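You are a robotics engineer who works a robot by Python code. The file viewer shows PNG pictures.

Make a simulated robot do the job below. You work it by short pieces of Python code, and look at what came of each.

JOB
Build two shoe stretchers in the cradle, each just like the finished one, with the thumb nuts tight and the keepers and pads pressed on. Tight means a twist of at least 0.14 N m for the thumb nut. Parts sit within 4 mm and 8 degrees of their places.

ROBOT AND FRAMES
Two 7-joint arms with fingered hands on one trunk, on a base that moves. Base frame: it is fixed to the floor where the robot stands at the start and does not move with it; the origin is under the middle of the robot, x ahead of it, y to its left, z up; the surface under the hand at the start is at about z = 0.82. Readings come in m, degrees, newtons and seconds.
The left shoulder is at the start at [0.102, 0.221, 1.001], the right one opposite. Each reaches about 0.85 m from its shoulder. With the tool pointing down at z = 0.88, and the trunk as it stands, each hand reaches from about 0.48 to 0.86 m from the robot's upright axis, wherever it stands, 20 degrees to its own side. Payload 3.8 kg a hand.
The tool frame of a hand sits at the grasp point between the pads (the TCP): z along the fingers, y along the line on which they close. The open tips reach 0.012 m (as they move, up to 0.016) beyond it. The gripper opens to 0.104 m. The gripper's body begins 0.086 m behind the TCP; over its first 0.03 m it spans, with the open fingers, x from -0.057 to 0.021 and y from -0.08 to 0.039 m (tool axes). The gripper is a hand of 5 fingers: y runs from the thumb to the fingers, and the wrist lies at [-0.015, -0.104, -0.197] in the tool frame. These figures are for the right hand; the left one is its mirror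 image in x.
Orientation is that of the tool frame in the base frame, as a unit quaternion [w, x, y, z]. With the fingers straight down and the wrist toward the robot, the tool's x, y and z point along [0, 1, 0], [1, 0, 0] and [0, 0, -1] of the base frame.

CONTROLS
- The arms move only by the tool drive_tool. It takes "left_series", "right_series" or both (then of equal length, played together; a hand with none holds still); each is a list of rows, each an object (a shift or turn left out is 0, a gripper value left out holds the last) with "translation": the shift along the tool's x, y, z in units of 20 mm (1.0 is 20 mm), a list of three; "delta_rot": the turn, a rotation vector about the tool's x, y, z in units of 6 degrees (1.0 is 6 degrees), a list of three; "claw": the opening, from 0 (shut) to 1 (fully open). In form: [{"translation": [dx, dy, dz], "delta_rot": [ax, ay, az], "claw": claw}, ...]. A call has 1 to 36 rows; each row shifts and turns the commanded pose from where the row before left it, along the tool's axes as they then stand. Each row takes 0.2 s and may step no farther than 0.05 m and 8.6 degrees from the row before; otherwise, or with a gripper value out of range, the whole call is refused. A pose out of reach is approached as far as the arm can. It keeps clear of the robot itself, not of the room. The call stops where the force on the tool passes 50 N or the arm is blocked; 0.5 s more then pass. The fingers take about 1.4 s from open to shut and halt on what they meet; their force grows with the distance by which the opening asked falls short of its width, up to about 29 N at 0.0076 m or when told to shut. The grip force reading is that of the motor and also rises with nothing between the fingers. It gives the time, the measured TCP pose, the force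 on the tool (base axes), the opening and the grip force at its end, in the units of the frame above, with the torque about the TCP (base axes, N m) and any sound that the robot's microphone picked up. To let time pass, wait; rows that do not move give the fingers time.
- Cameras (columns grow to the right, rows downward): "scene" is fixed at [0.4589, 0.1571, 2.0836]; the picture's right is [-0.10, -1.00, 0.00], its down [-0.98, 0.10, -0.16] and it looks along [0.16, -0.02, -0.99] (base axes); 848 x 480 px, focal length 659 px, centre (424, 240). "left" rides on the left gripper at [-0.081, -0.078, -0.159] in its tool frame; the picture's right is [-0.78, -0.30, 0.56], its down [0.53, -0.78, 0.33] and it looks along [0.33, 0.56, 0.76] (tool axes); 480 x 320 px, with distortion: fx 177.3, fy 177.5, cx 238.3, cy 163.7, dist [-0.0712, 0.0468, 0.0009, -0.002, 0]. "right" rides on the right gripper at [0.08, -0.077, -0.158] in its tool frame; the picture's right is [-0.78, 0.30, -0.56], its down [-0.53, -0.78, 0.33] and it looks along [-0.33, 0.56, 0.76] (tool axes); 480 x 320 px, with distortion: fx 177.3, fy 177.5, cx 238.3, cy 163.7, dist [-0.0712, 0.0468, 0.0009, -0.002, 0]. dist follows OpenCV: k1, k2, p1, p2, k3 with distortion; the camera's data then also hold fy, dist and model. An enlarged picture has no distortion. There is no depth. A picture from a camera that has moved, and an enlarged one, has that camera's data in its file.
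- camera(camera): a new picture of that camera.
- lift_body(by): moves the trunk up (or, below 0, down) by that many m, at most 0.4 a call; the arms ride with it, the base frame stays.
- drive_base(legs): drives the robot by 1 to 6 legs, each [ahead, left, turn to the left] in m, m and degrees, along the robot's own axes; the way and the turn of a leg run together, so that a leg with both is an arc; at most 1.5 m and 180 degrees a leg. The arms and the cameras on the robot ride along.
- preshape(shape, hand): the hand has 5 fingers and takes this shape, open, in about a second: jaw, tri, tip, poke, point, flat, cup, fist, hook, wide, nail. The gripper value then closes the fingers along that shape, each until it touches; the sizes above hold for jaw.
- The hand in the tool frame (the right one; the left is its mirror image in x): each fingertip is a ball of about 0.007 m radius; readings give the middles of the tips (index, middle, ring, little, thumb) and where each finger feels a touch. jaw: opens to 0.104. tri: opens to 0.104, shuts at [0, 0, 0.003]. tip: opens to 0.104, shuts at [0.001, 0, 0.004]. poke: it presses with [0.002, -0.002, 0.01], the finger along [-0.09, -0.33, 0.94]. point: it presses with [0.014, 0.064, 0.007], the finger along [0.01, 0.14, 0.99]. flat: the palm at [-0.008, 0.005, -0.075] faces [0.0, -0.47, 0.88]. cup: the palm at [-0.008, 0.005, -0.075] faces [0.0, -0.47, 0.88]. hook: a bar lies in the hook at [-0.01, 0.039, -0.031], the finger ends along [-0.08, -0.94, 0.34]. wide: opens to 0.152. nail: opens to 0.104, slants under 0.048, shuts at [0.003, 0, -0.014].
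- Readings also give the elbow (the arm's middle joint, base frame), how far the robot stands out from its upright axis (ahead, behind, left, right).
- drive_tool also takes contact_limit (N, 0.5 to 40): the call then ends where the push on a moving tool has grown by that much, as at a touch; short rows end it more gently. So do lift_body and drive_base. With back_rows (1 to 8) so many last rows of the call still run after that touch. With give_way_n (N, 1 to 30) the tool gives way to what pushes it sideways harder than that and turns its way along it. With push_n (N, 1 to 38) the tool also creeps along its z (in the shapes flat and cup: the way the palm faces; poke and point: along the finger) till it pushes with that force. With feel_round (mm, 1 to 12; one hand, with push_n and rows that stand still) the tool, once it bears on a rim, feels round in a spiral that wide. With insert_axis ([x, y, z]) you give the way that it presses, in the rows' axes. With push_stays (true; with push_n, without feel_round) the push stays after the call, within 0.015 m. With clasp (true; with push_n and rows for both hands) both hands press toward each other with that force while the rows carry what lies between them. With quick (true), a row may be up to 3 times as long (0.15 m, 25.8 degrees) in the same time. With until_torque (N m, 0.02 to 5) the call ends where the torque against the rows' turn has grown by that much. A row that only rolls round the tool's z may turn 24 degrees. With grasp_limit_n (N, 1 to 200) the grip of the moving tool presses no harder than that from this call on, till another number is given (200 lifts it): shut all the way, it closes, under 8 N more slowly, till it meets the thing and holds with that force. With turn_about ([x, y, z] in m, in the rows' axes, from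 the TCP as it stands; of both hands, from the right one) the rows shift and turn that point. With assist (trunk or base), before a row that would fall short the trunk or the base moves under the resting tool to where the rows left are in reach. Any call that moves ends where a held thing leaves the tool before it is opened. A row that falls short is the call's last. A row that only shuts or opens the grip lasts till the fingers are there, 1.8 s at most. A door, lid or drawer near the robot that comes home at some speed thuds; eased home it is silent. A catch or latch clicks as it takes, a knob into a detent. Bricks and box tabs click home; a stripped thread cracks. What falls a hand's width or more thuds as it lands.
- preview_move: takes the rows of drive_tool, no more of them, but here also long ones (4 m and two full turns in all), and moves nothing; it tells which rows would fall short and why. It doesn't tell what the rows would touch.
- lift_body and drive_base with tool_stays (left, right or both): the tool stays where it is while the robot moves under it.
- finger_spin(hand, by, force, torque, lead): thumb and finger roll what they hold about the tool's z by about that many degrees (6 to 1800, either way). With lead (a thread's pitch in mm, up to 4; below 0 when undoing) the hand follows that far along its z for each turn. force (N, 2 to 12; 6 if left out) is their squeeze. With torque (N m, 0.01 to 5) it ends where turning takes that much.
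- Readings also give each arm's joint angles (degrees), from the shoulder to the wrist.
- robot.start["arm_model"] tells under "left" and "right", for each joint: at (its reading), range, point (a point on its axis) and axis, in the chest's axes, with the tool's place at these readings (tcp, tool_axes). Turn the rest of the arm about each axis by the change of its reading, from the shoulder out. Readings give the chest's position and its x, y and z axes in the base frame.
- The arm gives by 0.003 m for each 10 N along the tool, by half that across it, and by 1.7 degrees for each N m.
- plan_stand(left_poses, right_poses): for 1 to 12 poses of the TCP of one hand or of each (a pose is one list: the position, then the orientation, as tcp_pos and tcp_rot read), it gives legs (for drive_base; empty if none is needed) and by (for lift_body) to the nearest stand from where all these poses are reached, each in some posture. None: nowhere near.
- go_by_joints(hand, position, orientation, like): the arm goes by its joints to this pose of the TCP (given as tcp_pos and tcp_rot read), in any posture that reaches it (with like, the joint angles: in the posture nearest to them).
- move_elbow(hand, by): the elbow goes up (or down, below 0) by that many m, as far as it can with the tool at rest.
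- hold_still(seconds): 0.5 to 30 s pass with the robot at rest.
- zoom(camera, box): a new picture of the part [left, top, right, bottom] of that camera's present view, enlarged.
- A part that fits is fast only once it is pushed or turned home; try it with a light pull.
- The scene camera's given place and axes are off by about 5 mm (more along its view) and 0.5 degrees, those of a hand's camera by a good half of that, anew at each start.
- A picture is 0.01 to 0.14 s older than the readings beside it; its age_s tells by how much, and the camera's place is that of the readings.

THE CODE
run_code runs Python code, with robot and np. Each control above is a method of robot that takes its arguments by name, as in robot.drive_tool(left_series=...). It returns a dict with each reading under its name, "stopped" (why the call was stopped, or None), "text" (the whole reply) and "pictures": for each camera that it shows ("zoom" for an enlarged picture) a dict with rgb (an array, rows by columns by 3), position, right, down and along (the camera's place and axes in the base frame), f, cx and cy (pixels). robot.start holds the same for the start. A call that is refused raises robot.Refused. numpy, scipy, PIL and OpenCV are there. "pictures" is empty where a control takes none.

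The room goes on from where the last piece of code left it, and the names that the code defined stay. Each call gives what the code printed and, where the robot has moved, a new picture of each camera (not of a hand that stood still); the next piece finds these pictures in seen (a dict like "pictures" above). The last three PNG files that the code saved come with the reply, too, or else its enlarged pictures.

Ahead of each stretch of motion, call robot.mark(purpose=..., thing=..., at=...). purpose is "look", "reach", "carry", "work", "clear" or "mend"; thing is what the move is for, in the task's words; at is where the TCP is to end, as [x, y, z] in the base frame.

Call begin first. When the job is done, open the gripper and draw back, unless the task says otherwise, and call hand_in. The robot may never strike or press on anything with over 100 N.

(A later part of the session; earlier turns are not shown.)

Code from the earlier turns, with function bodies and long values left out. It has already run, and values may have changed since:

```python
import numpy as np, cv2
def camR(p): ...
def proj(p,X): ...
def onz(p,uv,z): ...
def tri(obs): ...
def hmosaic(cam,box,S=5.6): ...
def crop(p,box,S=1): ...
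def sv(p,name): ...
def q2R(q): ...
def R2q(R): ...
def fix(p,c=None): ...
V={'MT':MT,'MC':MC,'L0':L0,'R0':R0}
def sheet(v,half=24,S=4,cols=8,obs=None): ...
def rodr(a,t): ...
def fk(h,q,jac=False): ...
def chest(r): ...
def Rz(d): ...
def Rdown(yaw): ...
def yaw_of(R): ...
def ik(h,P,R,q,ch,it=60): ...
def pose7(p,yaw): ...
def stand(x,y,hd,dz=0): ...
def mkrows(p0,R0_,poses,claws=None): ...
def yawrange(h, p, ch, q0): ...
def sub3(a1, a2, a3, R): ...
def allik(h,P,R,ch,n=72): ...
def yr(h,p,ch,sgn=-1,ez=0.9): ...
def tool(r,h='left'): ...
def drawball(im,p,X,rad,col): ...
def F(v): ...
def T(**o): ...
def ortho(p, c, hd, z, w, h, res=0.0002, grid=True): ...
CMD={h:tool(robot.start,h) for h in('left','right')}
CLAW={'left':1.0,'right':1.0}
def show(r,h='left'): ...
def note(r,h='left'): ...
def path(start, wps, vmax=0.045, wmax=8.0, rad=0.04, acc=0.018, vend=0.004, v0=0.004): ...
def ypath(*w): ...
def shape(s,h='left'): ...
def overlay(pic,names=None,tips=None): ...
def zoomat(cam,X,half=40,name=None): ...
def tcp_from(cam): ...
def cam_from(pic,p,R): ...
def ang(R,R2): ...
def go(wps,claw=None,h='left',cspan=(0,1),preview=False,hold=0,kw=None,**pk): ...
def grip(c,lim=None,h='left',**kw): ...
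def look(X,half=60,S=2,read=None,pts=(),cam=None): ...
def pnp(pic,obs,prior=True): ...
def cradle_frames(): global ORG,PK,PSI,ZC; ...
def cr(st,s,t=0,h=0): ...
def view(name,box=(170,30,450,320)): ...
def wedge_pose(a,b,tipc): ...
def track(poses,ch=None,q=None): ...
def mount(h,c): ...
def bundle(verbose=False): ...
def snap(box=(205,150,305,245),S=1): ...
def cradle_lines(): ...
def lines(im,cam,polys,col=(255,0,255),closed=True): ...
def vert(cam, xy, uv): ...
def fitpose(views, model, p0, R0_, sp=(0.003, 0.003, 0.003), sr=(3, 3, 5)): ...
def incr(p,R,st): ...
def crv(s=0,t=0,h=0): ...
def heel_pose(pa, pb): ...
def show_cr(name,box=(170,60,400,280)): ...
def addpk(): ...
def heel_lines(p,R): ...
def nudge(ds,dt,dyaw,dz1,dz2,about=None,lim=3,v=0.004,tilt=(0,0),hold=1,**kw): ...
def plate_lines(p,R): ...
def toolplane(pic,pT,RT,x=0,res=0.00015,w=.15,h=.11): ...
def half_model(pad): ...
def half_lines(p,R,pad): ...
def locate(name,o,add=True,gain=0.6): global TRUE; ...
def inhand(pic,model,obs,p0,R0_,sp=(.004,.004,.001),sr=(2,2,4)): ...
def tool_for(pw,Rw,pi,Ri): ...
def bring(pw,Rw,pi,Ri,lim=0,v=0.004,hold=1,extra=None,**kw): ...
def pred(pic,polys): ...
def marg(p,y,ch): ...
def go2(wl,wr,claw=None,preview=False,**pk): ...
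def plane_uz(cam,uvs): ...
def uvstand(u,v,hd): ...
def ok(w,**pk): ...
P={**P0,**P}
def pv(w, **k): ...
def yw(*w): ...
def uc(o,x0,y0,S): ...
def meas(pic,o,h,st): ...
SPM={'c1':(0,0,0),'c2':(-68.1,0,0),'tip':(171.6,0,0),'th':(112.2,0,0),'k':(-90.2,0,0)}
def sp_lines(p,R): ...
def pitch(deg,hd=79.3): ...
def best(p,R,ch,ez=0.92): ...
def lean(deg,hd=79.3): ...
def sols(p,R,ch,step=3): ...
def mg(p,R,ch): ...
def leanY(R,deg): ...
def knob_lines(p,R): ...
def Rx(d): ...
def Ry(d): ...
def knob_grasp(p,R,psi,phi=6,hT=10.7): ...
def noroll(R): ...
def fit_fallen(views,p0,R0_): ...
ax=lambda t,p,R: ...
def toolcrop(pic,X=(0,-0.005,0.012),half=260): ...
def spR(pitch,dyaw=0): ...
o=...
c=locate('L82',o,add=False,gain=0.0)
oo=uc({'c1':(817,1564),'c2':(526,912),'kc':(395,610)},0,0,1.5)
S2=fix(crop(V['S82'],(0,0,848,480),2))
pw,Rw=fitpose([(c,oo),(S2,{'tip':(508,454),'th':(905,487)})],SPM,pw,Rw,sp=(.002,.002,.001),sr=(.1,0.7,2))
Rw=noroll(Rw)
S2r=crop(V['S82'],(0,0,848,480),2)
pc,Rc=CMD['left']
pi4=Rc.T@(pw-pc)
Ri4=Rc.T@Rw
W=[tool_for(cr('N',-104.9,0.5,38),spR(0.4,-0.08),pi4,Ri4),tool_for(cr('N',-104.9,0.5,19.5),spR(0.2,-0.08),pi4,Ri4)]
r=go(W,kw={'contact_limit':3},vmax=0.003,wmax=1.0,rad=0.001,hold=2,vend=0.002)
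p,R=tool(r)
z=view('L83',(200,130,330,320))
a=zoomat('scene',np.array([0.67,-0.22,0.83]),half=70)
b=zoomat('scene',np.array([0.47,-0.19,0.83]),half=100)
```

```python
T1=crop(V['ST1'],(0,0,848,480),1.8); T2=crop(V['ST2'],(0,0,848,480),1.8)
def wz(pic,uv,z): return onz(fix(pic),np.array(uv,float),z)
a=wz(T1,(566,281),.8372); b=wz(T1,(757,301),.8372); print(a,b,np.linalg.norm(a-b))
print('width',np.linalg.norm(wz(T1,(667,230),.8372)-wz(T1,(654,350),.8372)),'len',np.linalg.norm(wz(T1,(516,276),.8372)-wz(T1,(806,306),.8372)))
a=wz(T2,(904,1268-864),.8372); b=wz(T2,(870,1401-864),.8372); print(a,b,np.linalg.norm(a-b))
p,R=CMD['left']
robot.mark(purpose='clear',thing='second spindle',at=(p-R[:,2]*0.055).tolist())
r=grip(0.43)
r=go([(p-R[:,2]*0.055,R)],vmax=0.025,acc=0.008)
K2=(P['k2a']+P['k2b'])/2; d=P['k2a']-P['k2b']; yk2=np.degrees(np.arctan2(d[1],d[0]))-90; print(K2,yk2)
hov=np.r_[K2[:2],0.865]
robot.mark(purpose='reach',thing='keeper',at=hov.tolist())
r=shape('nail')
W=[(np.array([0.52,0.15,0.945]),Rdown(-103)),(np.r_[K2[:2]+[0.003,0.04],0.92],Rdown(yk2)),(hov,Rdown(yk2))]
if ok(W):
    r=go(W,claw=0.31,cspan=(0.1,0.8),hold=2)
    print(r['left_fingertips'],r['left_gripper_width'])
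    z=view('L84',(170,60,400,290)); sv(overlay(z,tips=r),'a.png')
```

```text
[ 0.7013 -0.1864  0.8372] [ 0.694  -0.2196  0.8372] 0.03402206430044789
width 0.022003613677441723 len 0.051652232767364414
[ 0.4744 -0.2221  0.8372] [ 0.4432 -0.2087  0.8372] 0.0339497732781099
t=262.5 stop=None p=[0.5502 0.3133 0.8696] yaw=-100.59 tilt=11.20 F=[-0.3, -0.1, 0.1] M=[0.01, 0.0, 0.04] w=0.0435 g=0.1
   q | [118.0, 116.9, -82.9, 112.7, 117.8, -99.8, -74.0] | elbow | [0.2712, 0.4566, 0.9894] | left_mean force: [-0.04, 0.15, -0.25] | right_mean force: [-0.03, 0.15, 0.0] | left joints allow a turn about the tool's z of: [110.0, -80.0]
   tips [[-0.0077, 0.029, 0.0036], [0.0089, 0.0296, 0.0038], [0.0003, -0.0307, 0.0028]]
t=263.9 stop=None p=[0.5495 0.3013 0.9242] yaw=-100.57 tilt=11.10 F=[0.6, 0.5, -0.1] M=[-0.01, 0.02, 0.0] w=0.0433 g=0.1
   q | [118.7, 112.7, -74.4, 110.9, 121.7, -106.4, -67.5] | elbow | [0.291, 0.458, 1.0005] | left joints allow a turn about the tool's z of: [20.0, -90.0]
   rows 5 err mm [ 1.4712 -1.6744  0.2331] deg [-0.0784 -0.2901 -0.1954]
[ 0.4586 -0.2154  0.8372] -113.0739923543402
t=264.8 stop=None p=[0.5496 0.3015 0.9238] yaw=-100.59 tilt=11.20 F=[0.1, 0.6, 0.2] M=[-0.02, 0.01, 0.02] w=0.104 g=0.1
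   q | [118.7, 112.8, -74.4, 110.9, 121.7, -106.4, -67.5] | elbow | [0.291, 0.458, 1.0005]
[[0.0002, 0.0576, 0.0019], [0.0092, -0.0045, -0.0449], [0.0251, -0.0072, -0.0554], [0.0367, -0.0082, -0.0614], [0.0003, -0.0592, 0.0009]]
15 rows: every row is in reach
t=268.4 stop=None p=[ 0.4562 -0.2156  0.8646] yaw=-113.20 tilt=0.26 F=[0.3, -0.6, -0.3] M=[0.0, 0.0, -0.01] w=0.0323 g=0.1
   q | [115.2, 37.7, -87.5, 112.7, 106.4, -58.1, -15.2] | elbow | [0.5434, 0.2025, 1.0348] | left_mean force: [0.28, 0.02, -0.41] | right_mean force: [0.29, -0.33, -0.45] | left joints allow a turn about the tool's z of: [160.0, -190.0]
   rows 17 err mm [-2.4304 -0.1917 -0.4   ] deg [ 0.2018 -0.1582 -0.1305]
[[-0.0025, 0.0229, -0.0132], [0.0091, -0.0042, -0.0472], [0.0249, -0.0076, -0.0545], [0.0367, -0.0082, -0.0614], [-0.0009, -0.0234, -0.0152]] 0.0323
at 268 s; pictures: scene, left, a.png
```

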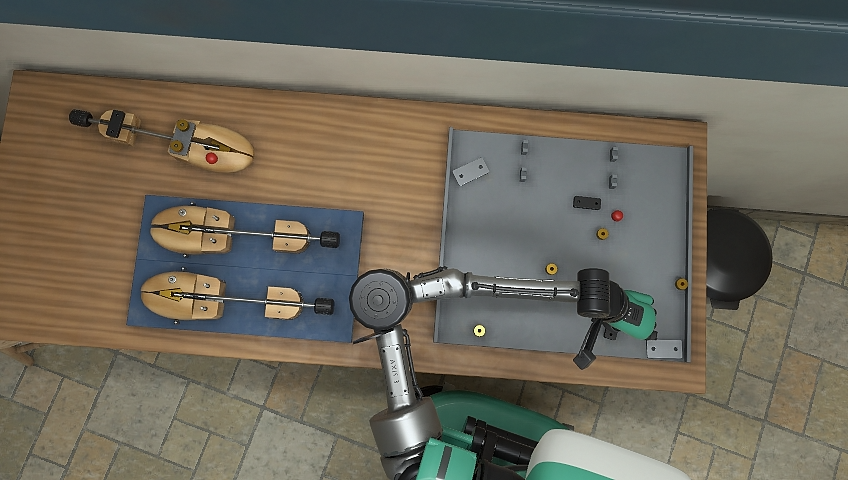

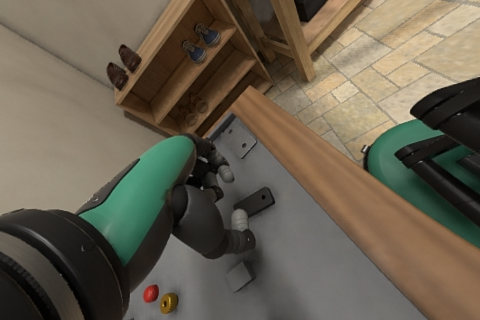

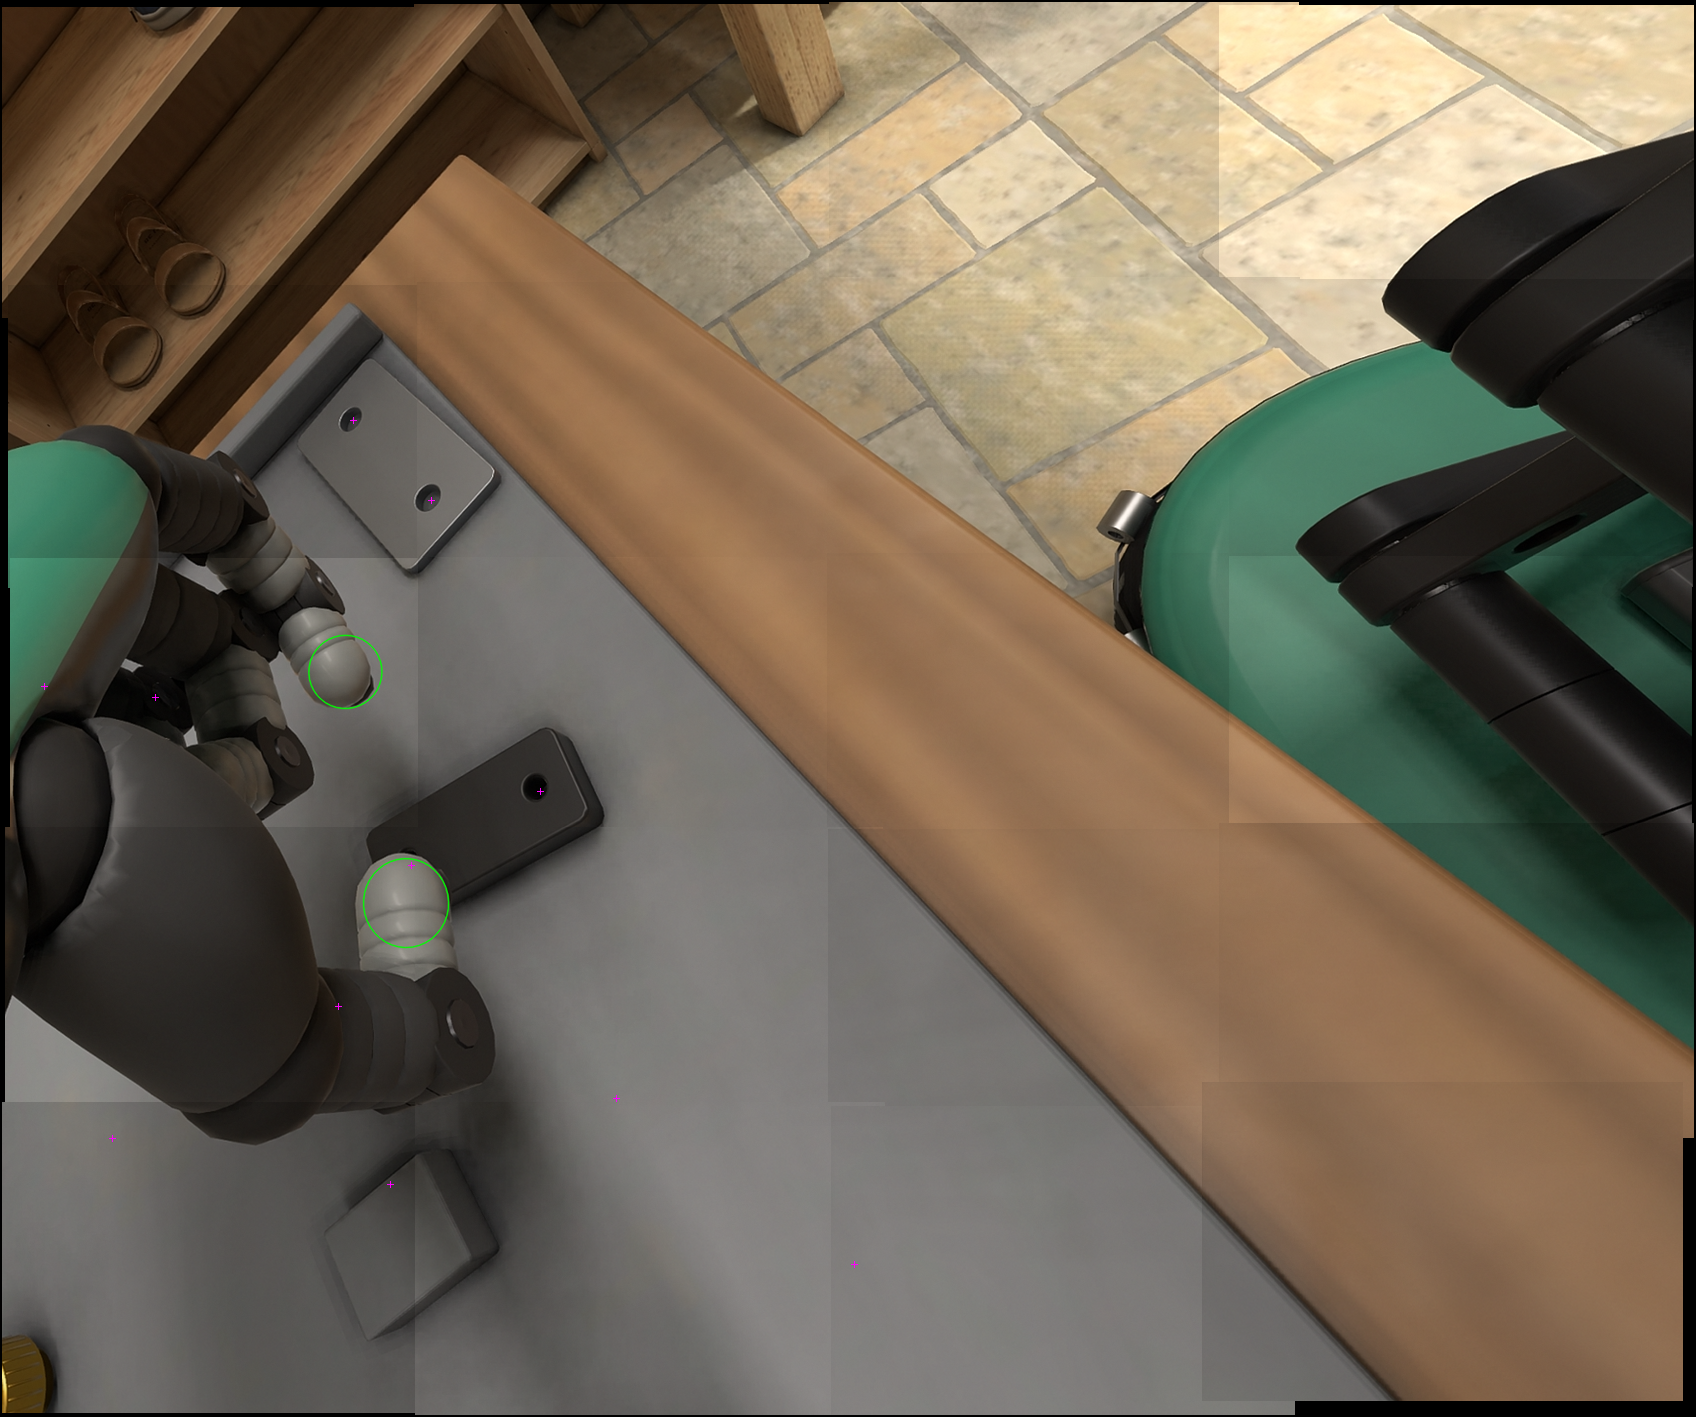

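```python
z=V['L84']; sv(crop(z,(230,520,660,1130),3),'a.png'); sv(crop(z,(270,280,560,600),3),'b.png')
```

```text
at 268 s; pictures: a.png, b.png
```

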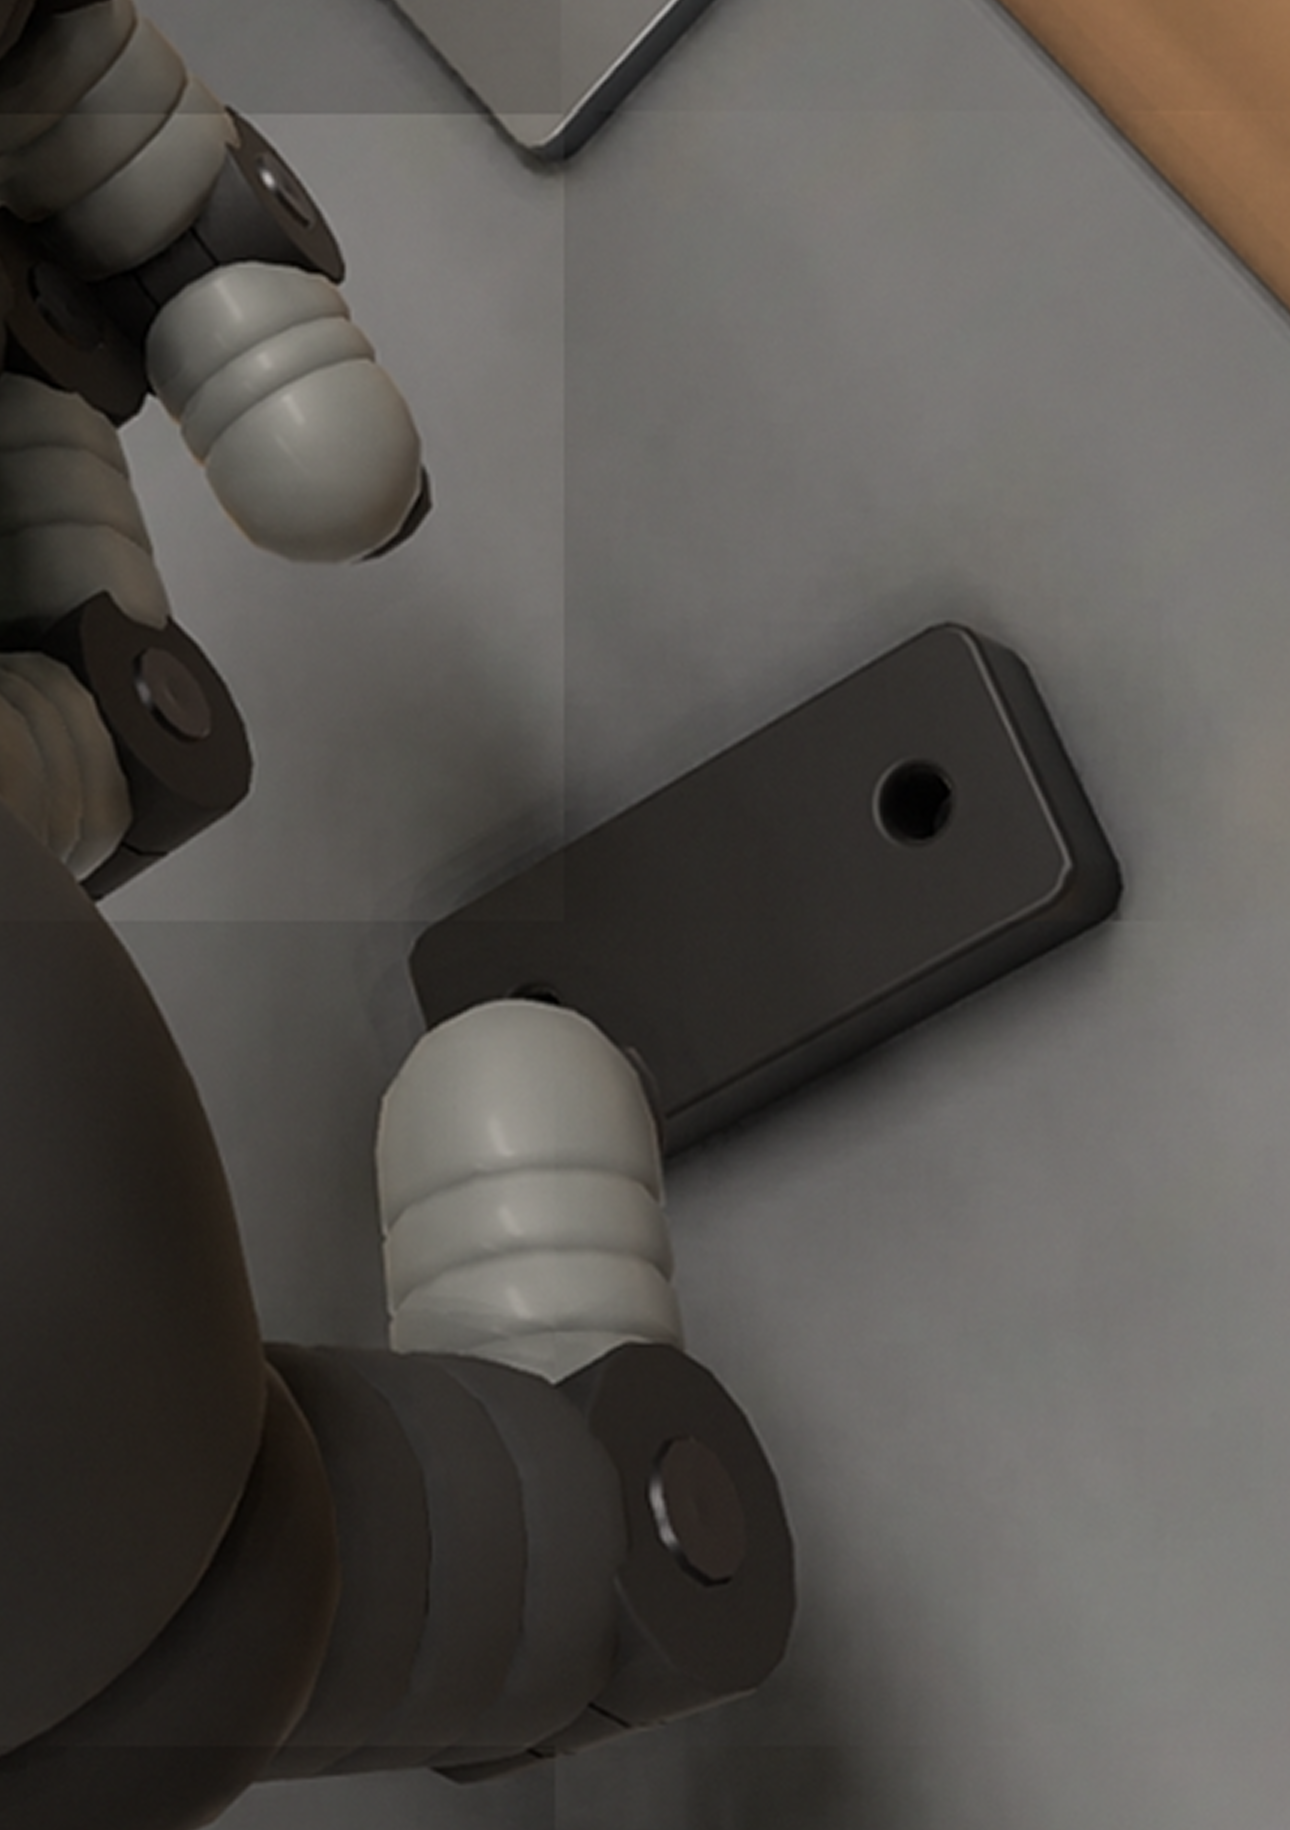

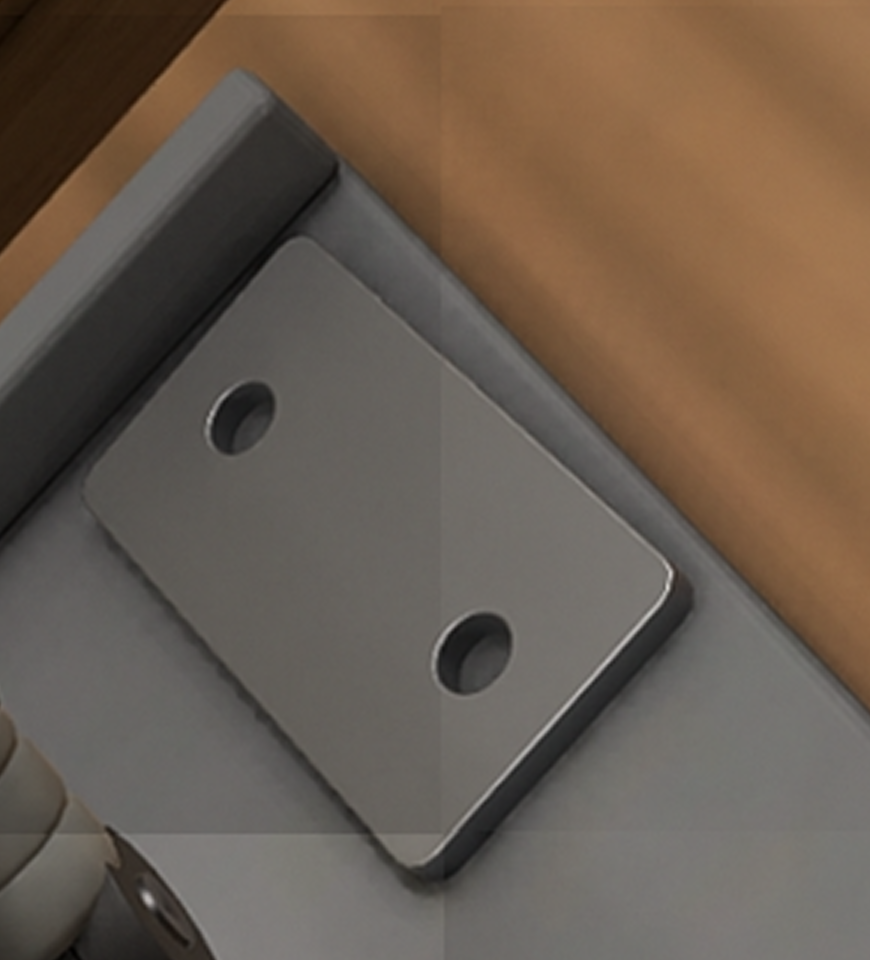

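```python
o=uc({'k2b':(915,802),'k2a':(532,1026)},230,520,3); o.update(uc({'s2a':(473,653),'s2b':(240,418)},270,280,3))
c=locate('L84',o,add=False,gain=0.0)
def vheight(cam,top,bot,ztop):
    X=onz(cam,np.array(top,float),ztop); hs=np.linspace(0,0.03,301); e=[np.linalg.norm(proj(cam,X-[0,0,h])-bot) for h in hs]; i=int(np.argmin(e)); return round(hs[i]*1000,1),round(e[i],1)
u=uc({'t':(1068,880),'b':(1120,900),'t2':(975,630),'b2':(1022,660)},230,520,3); print('keeper',vheight(c,u['t'],u['b'],.8372),vheight(c,u['t2'],u['b2'],.8372))
u=uc({'t':(672,575),'b':(692,592),'t2':(422,868),'b2':(443,885)},270,280,3); print('strap',vheight(c,u['t'],u['b'],.832),vheight(c,u['t2'],u['b2'],.832))
# thumb joint in tool frame, on the plane x=-0.008
q=fix(z); p,R=tool(z['read'])
def ontool(q,p,R,uv,x):
    d=camR(q).T@np.array([(uv[0]-q['cx'])/q['f'],(uv[1]-q['cy'])/q['f'],1]); o_=R.T@(q['position']-p); d=R.T@d; return o_+d*(x-o_[0])/d[0]
u=uc({'tj':(700,1512),'ij':(282,190),'inail':(425,505),'inail2':(365,560)},230,520,3)
for x in (-0.009,-0.011): print(x,ontool(q,p,R,u['tj'],x)*1000,ontool(q,p,R,u['ij'],x)*1000)
print(ontool(q,p,R,u['inail'],-0.006)*1000,ontool(q,p,R,u['inail2'],0.001)*1000)
```

```text
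pnp res [0.4, 0.1, -0.3, 0.0, -0.2, 0.6, 0.2, -0.8] d [ 0.8207  0.6047 -0.9203] [0.0002 0.0277 0.0228]
  vision tcp [ 0.4572 -0.2153  0.8638] yaw -113.34 minus cmd [-1.4258  0.1236 -1.2488] [ 0.0195 -0.1862 -0.2635] minus reading [ 1.0046  0.3153 -0.8488]
keeper (np.float64(8.5), np.float64(0.4)) (np.float64(8.0), np.float64(1.5))
strap (np.float64(3.4), np.float64(0.2)) (np.float64(3.5), np.float64(0.9))
-0.009 [ -9.     -46.3929 -24.5053] [ -9.      36.3317 -22.2798]
-0.011 [-11.     -47.2168 -28.1974] [-11.      33.1996 -26.034 ]
[ -6.      17.3311 -11.866 ] [ 1.     18.3396 -8.7781]
at 268 s; pictures: none, as the robot has not moved
```

```python
Rk=Rdown(yk2); tgt=np.r_[K2[:2],0]-Rk@np.array([-0.0017,-0.0003,0])+[0.0005,0,0]
robot.mark(purpose='reach',thing='keeper',at=[tgt[0],tgt[1],0.822])
r=go([(tgt+[0,0,0.829],Rk)],vmax=0.02,acc=0.008)
r=go([(tgt+[0,0,0.819],Rk)],kw={'contact_limit':3},vmax=0.003,vend=0.002,hold=1)
print(r['left_fingertips'],r.get('left_touch'))
z=view('L85',(190,130,330,270)); sv(crop(z,(0,0,z['rgb'].shape[1],z['rgb'].shape[0]),1.8),'a.png')
```

```text
t=269.5 stop=None p=[ 0.4612 -0.2162  0.8291] yaw=-113.20 tilt=0.32 F=[0.0, -0.1, -0.5] M=[0.0, 0.0, -0.01] w=0.0326 g=0.0
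   q | [112.4, 37.9, -90.7, 112.9, 103.0, -54.5, -16.4] | elbow | [0.5412, 0.2014, 1.0228] | left joints allow a turn about the tool's z of: [160.0, -200.0]
   rows 4 err mm [0.6232 0.1505 0.1   ] deg [ 0.1788 -0.2705 -0.1305]
t=271.0 stop=stopped in row 5 (left hand): the force on the tool changed by as much as was asked; the commanded pose now lies on the row's line, as far along as the tool got p=[ 0.4601 -0.216   0.8218] yaw=-113.20 tilt=0.16 F=[0.1, -0.7, 0.5] M=[-0.01, 0.03, -0.01] w=0.0326 g=0.0
   q | [111.6, 37.9, -90.9, 113.0, 102.2, -54.1, -16.4] | elbow | [0.5424, 0.201, 1.0185] | left_touch: [[-0.0051, 0.0197, -0.006], -, -, -, -] | left joints allow a turn about the tool's z of: [160.0, -200.0] | stopped in row 5 (left hand): the force on the tool changed by as much as was asked; the commanded pose now lies on the row's line, as far along as the tool got
   rows 5 err mm [-0.4768  0.3505  2.8   ] deg [ 0.0894 -0.1353 -0.1305]
[[-0.0021, 0.0236, -0.0138], [0.0091, -0.0042, -0.0472], [0.0249, -0.0076, -0.0545], [0.0367, -0.0082, -0.0614], [-0.0009, -0.0234, -0.0152]] [[-0.0051, 0.0197, -0.006], None, None, None, None]
at 271 s; pictures: scene, left, a.png
```

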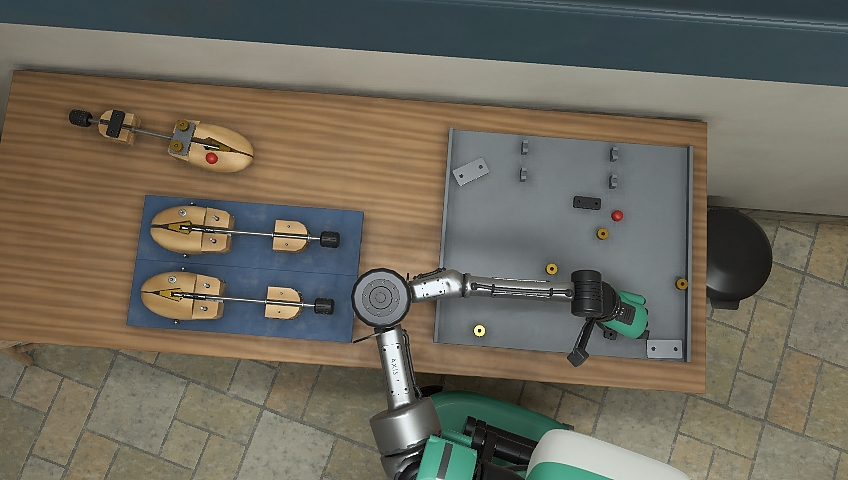

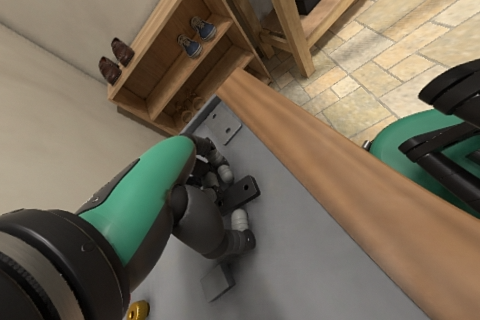

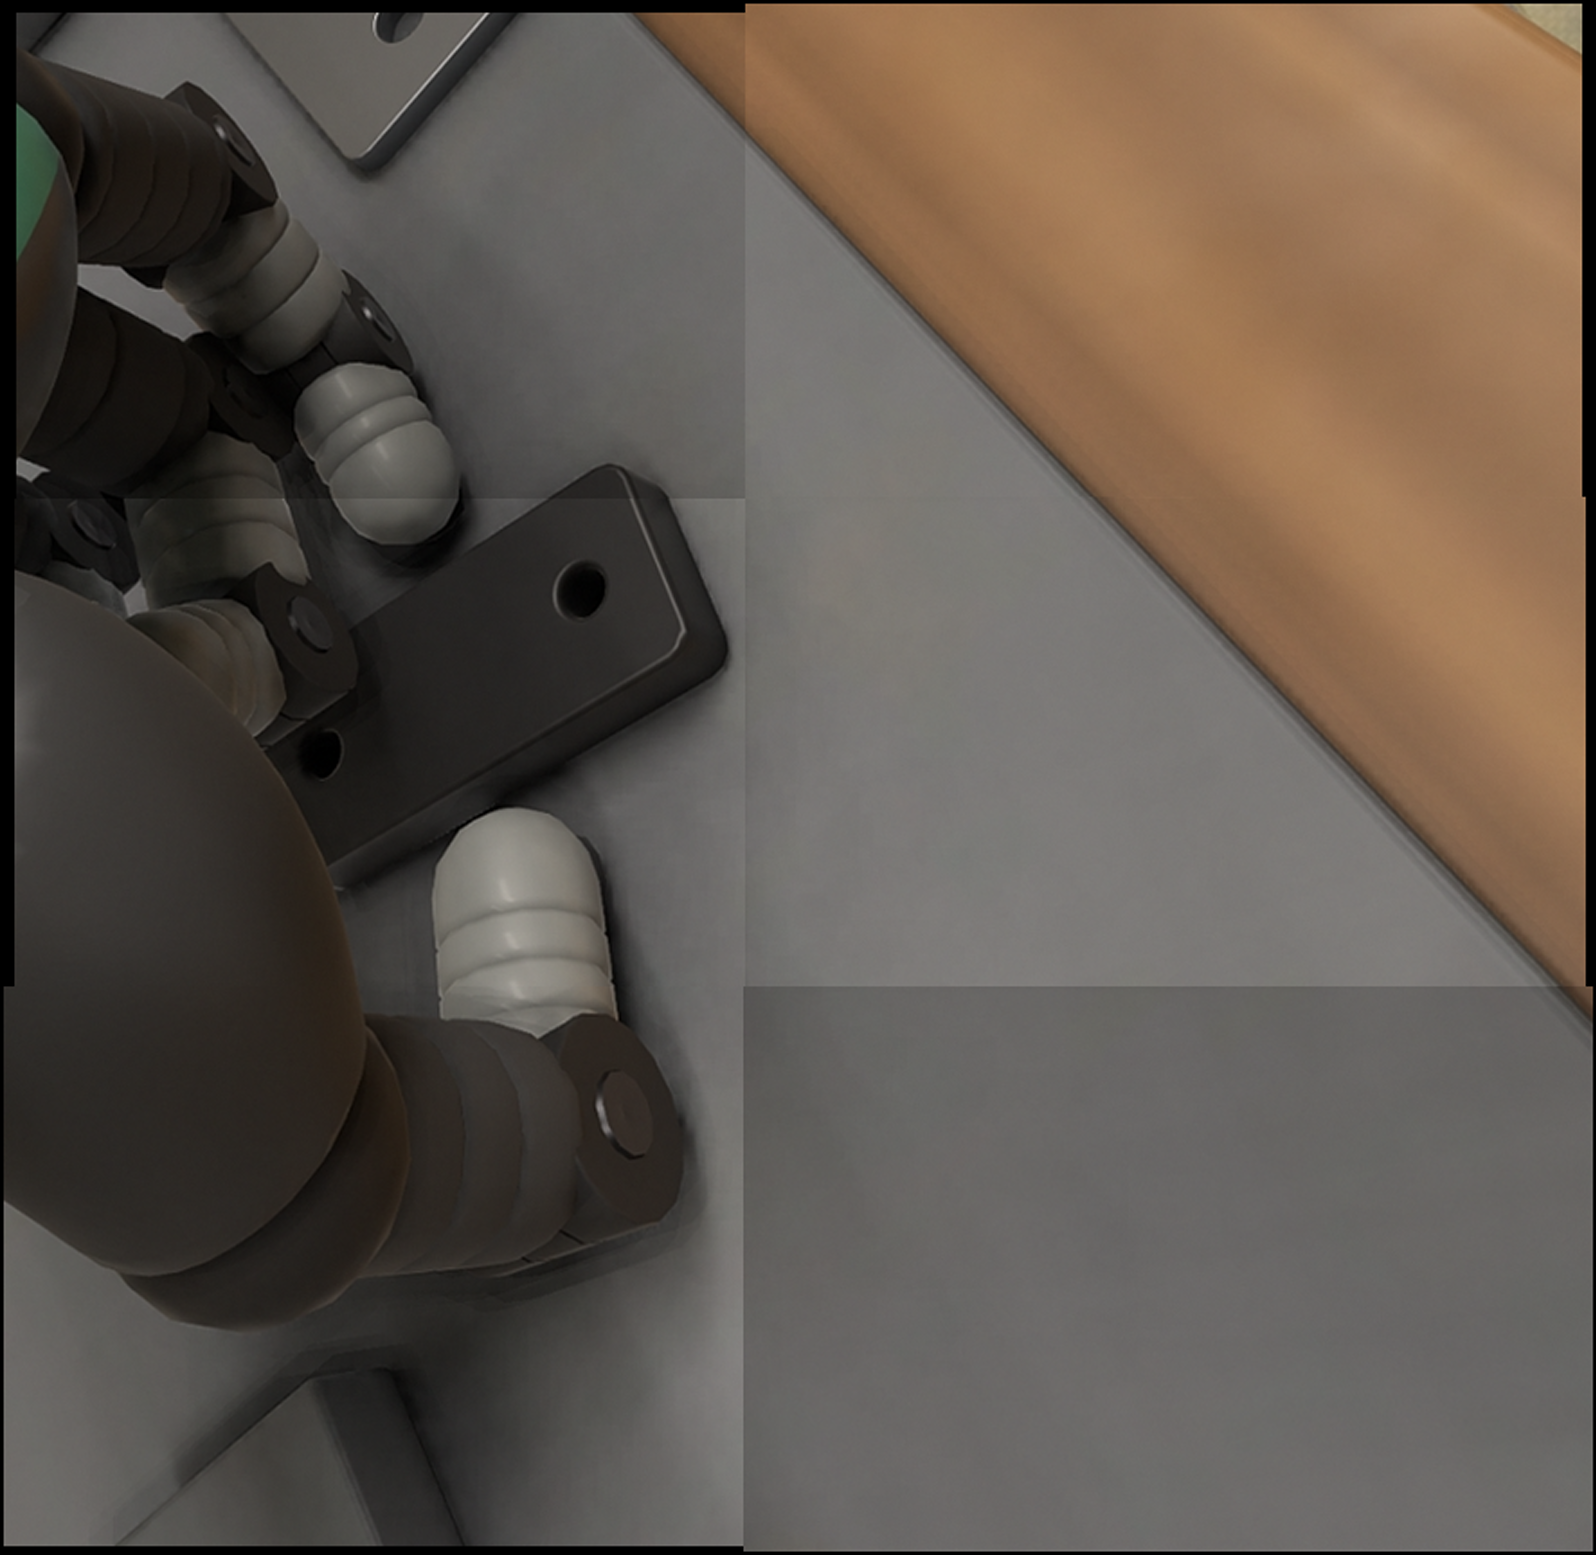

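```python
r=robot.drive_tool(left_series=[{},{},{'claw':0.0}],push_n=3,grasp_limit_n=8); CLAW['left']=0.0; note(r); print(r['left_fingertips'],r.get('left_touch'))
CMD['left']=(tool(r)[0],Rk)
z=view('L86',(190,130,270,270)); sv(crop(z,(0,150,500,750),2.5),'a.png')
```

```text
t=272.9 stop=None p=[ 0.4599 -0.2166  0.821 ] yaw=-113.20 tilt=0.26 F=[0.1, -0.4, 2.4] M=[-0.04, 0.02, 0.0] w=0.0181 g=8.5
   q | [111.4, 38.0, -90.9, 113.1, 102.1, -54.0, -16.4] | elbow | [0.5424, 0.201, 1.0185] | left_mean force: [0.06, -0.41, 2.14] | left_touch: [[-0.0004, 0.0125, -0.0103], -, -, -, [-0.0012, -0.0109, -0.0116]] | right_mean force: [0.25, -0.13, -0.08] | left joints allow a turn about the tool's z of: [160.0, -200.0]
[[-0.0027, 0.016, -0.0142], [0.0096, -0.0034, -0.0527], [0.0249, -0.007, -0.0598], [0.0358, -0.0077, -0.066], [-0.0029, -0.0174, -0.015]] [[-0.0004, 0.0125, -0.0103], None, None, None, [-0.0012, -0.0109, -0.0116]]
at 273 s; pictures: scene, left, a.png
```

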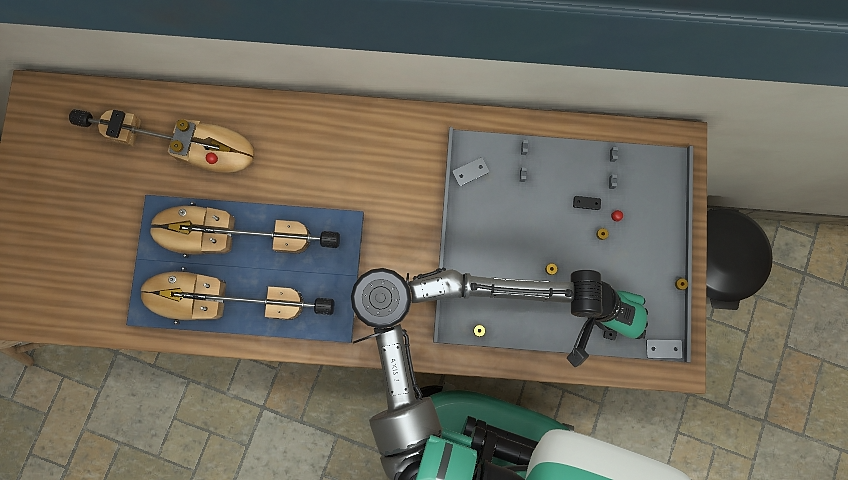

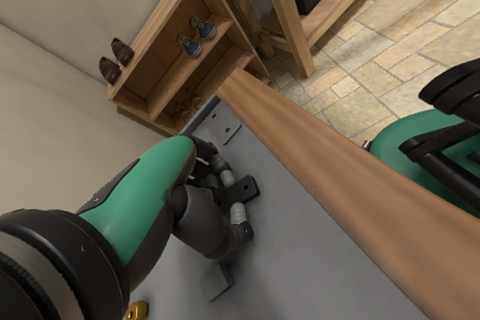

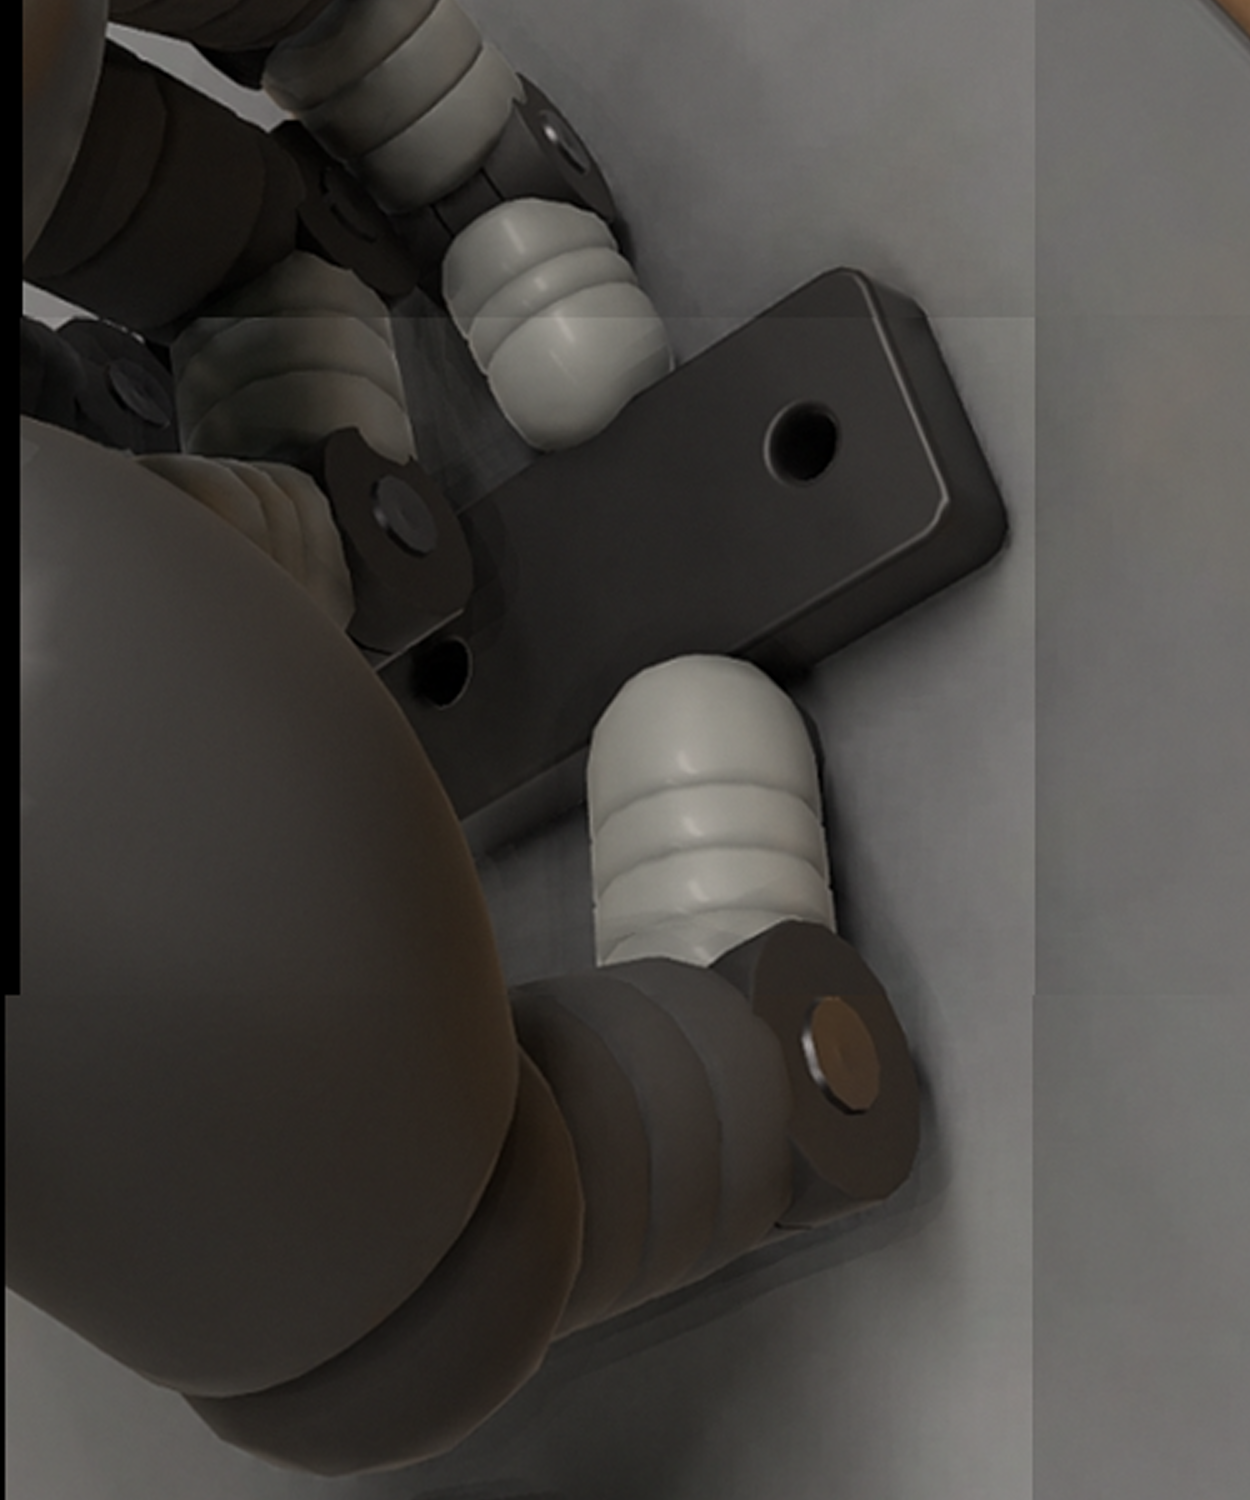

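```python
p,R=CMD['left']
robot.mark(purpose='carry',thing='keeper',at=cr('N',-134.3,0.4,42).tolist())
r=go([(p+[0,0,0.022],R)],vmax=0.008,acc=0.008,hold=1); print(r['left_fingertips'],r.get('left_touch'))
z=view('L87',(190,130,270,270)); sv(crop(z,(0,150,500,750),2.5),'a.png')
```

```text
t=274.1 stop=None p=[ 0.4587 -0.216   0.8422] yaw=-113.18 tilt=0.26 F=[0.9, 0.6, -0.5] M=[0.02, -0.04, 0.01] w=0.0174 g=7.6
   q | [112.9, 37.8, -88.8, 112.7, 104.0, -56.3, -16.0] | elbow | [0.5423, 0.2007, 1.0253] | left_touch: [[-0.0015, 0.0116, -0.0115], -, -, -, [0.0, -0.011, -0.0124]] | left joints allow a turn about the tool's z of: [160.0, -200.0]
   rows 5 err mm [-1.2  0.6 -0.8] deg [ 0.0664 -0.2474 -0.1075]
[[-0.0027, 0.016, -0.0142], [0.0094, -0.0031, -0.0587], [0.0248, -0.0045, -0.0662], [0.0366, -0.0047, -0.0717], [-0.0029, -0.0174, -0.015]] [[-0.0015, 0.0116, -0.0115], None, None, None, [0.0, -0.011, -0.0124]]
at 274 s; pictures: scene, left, a.png
```

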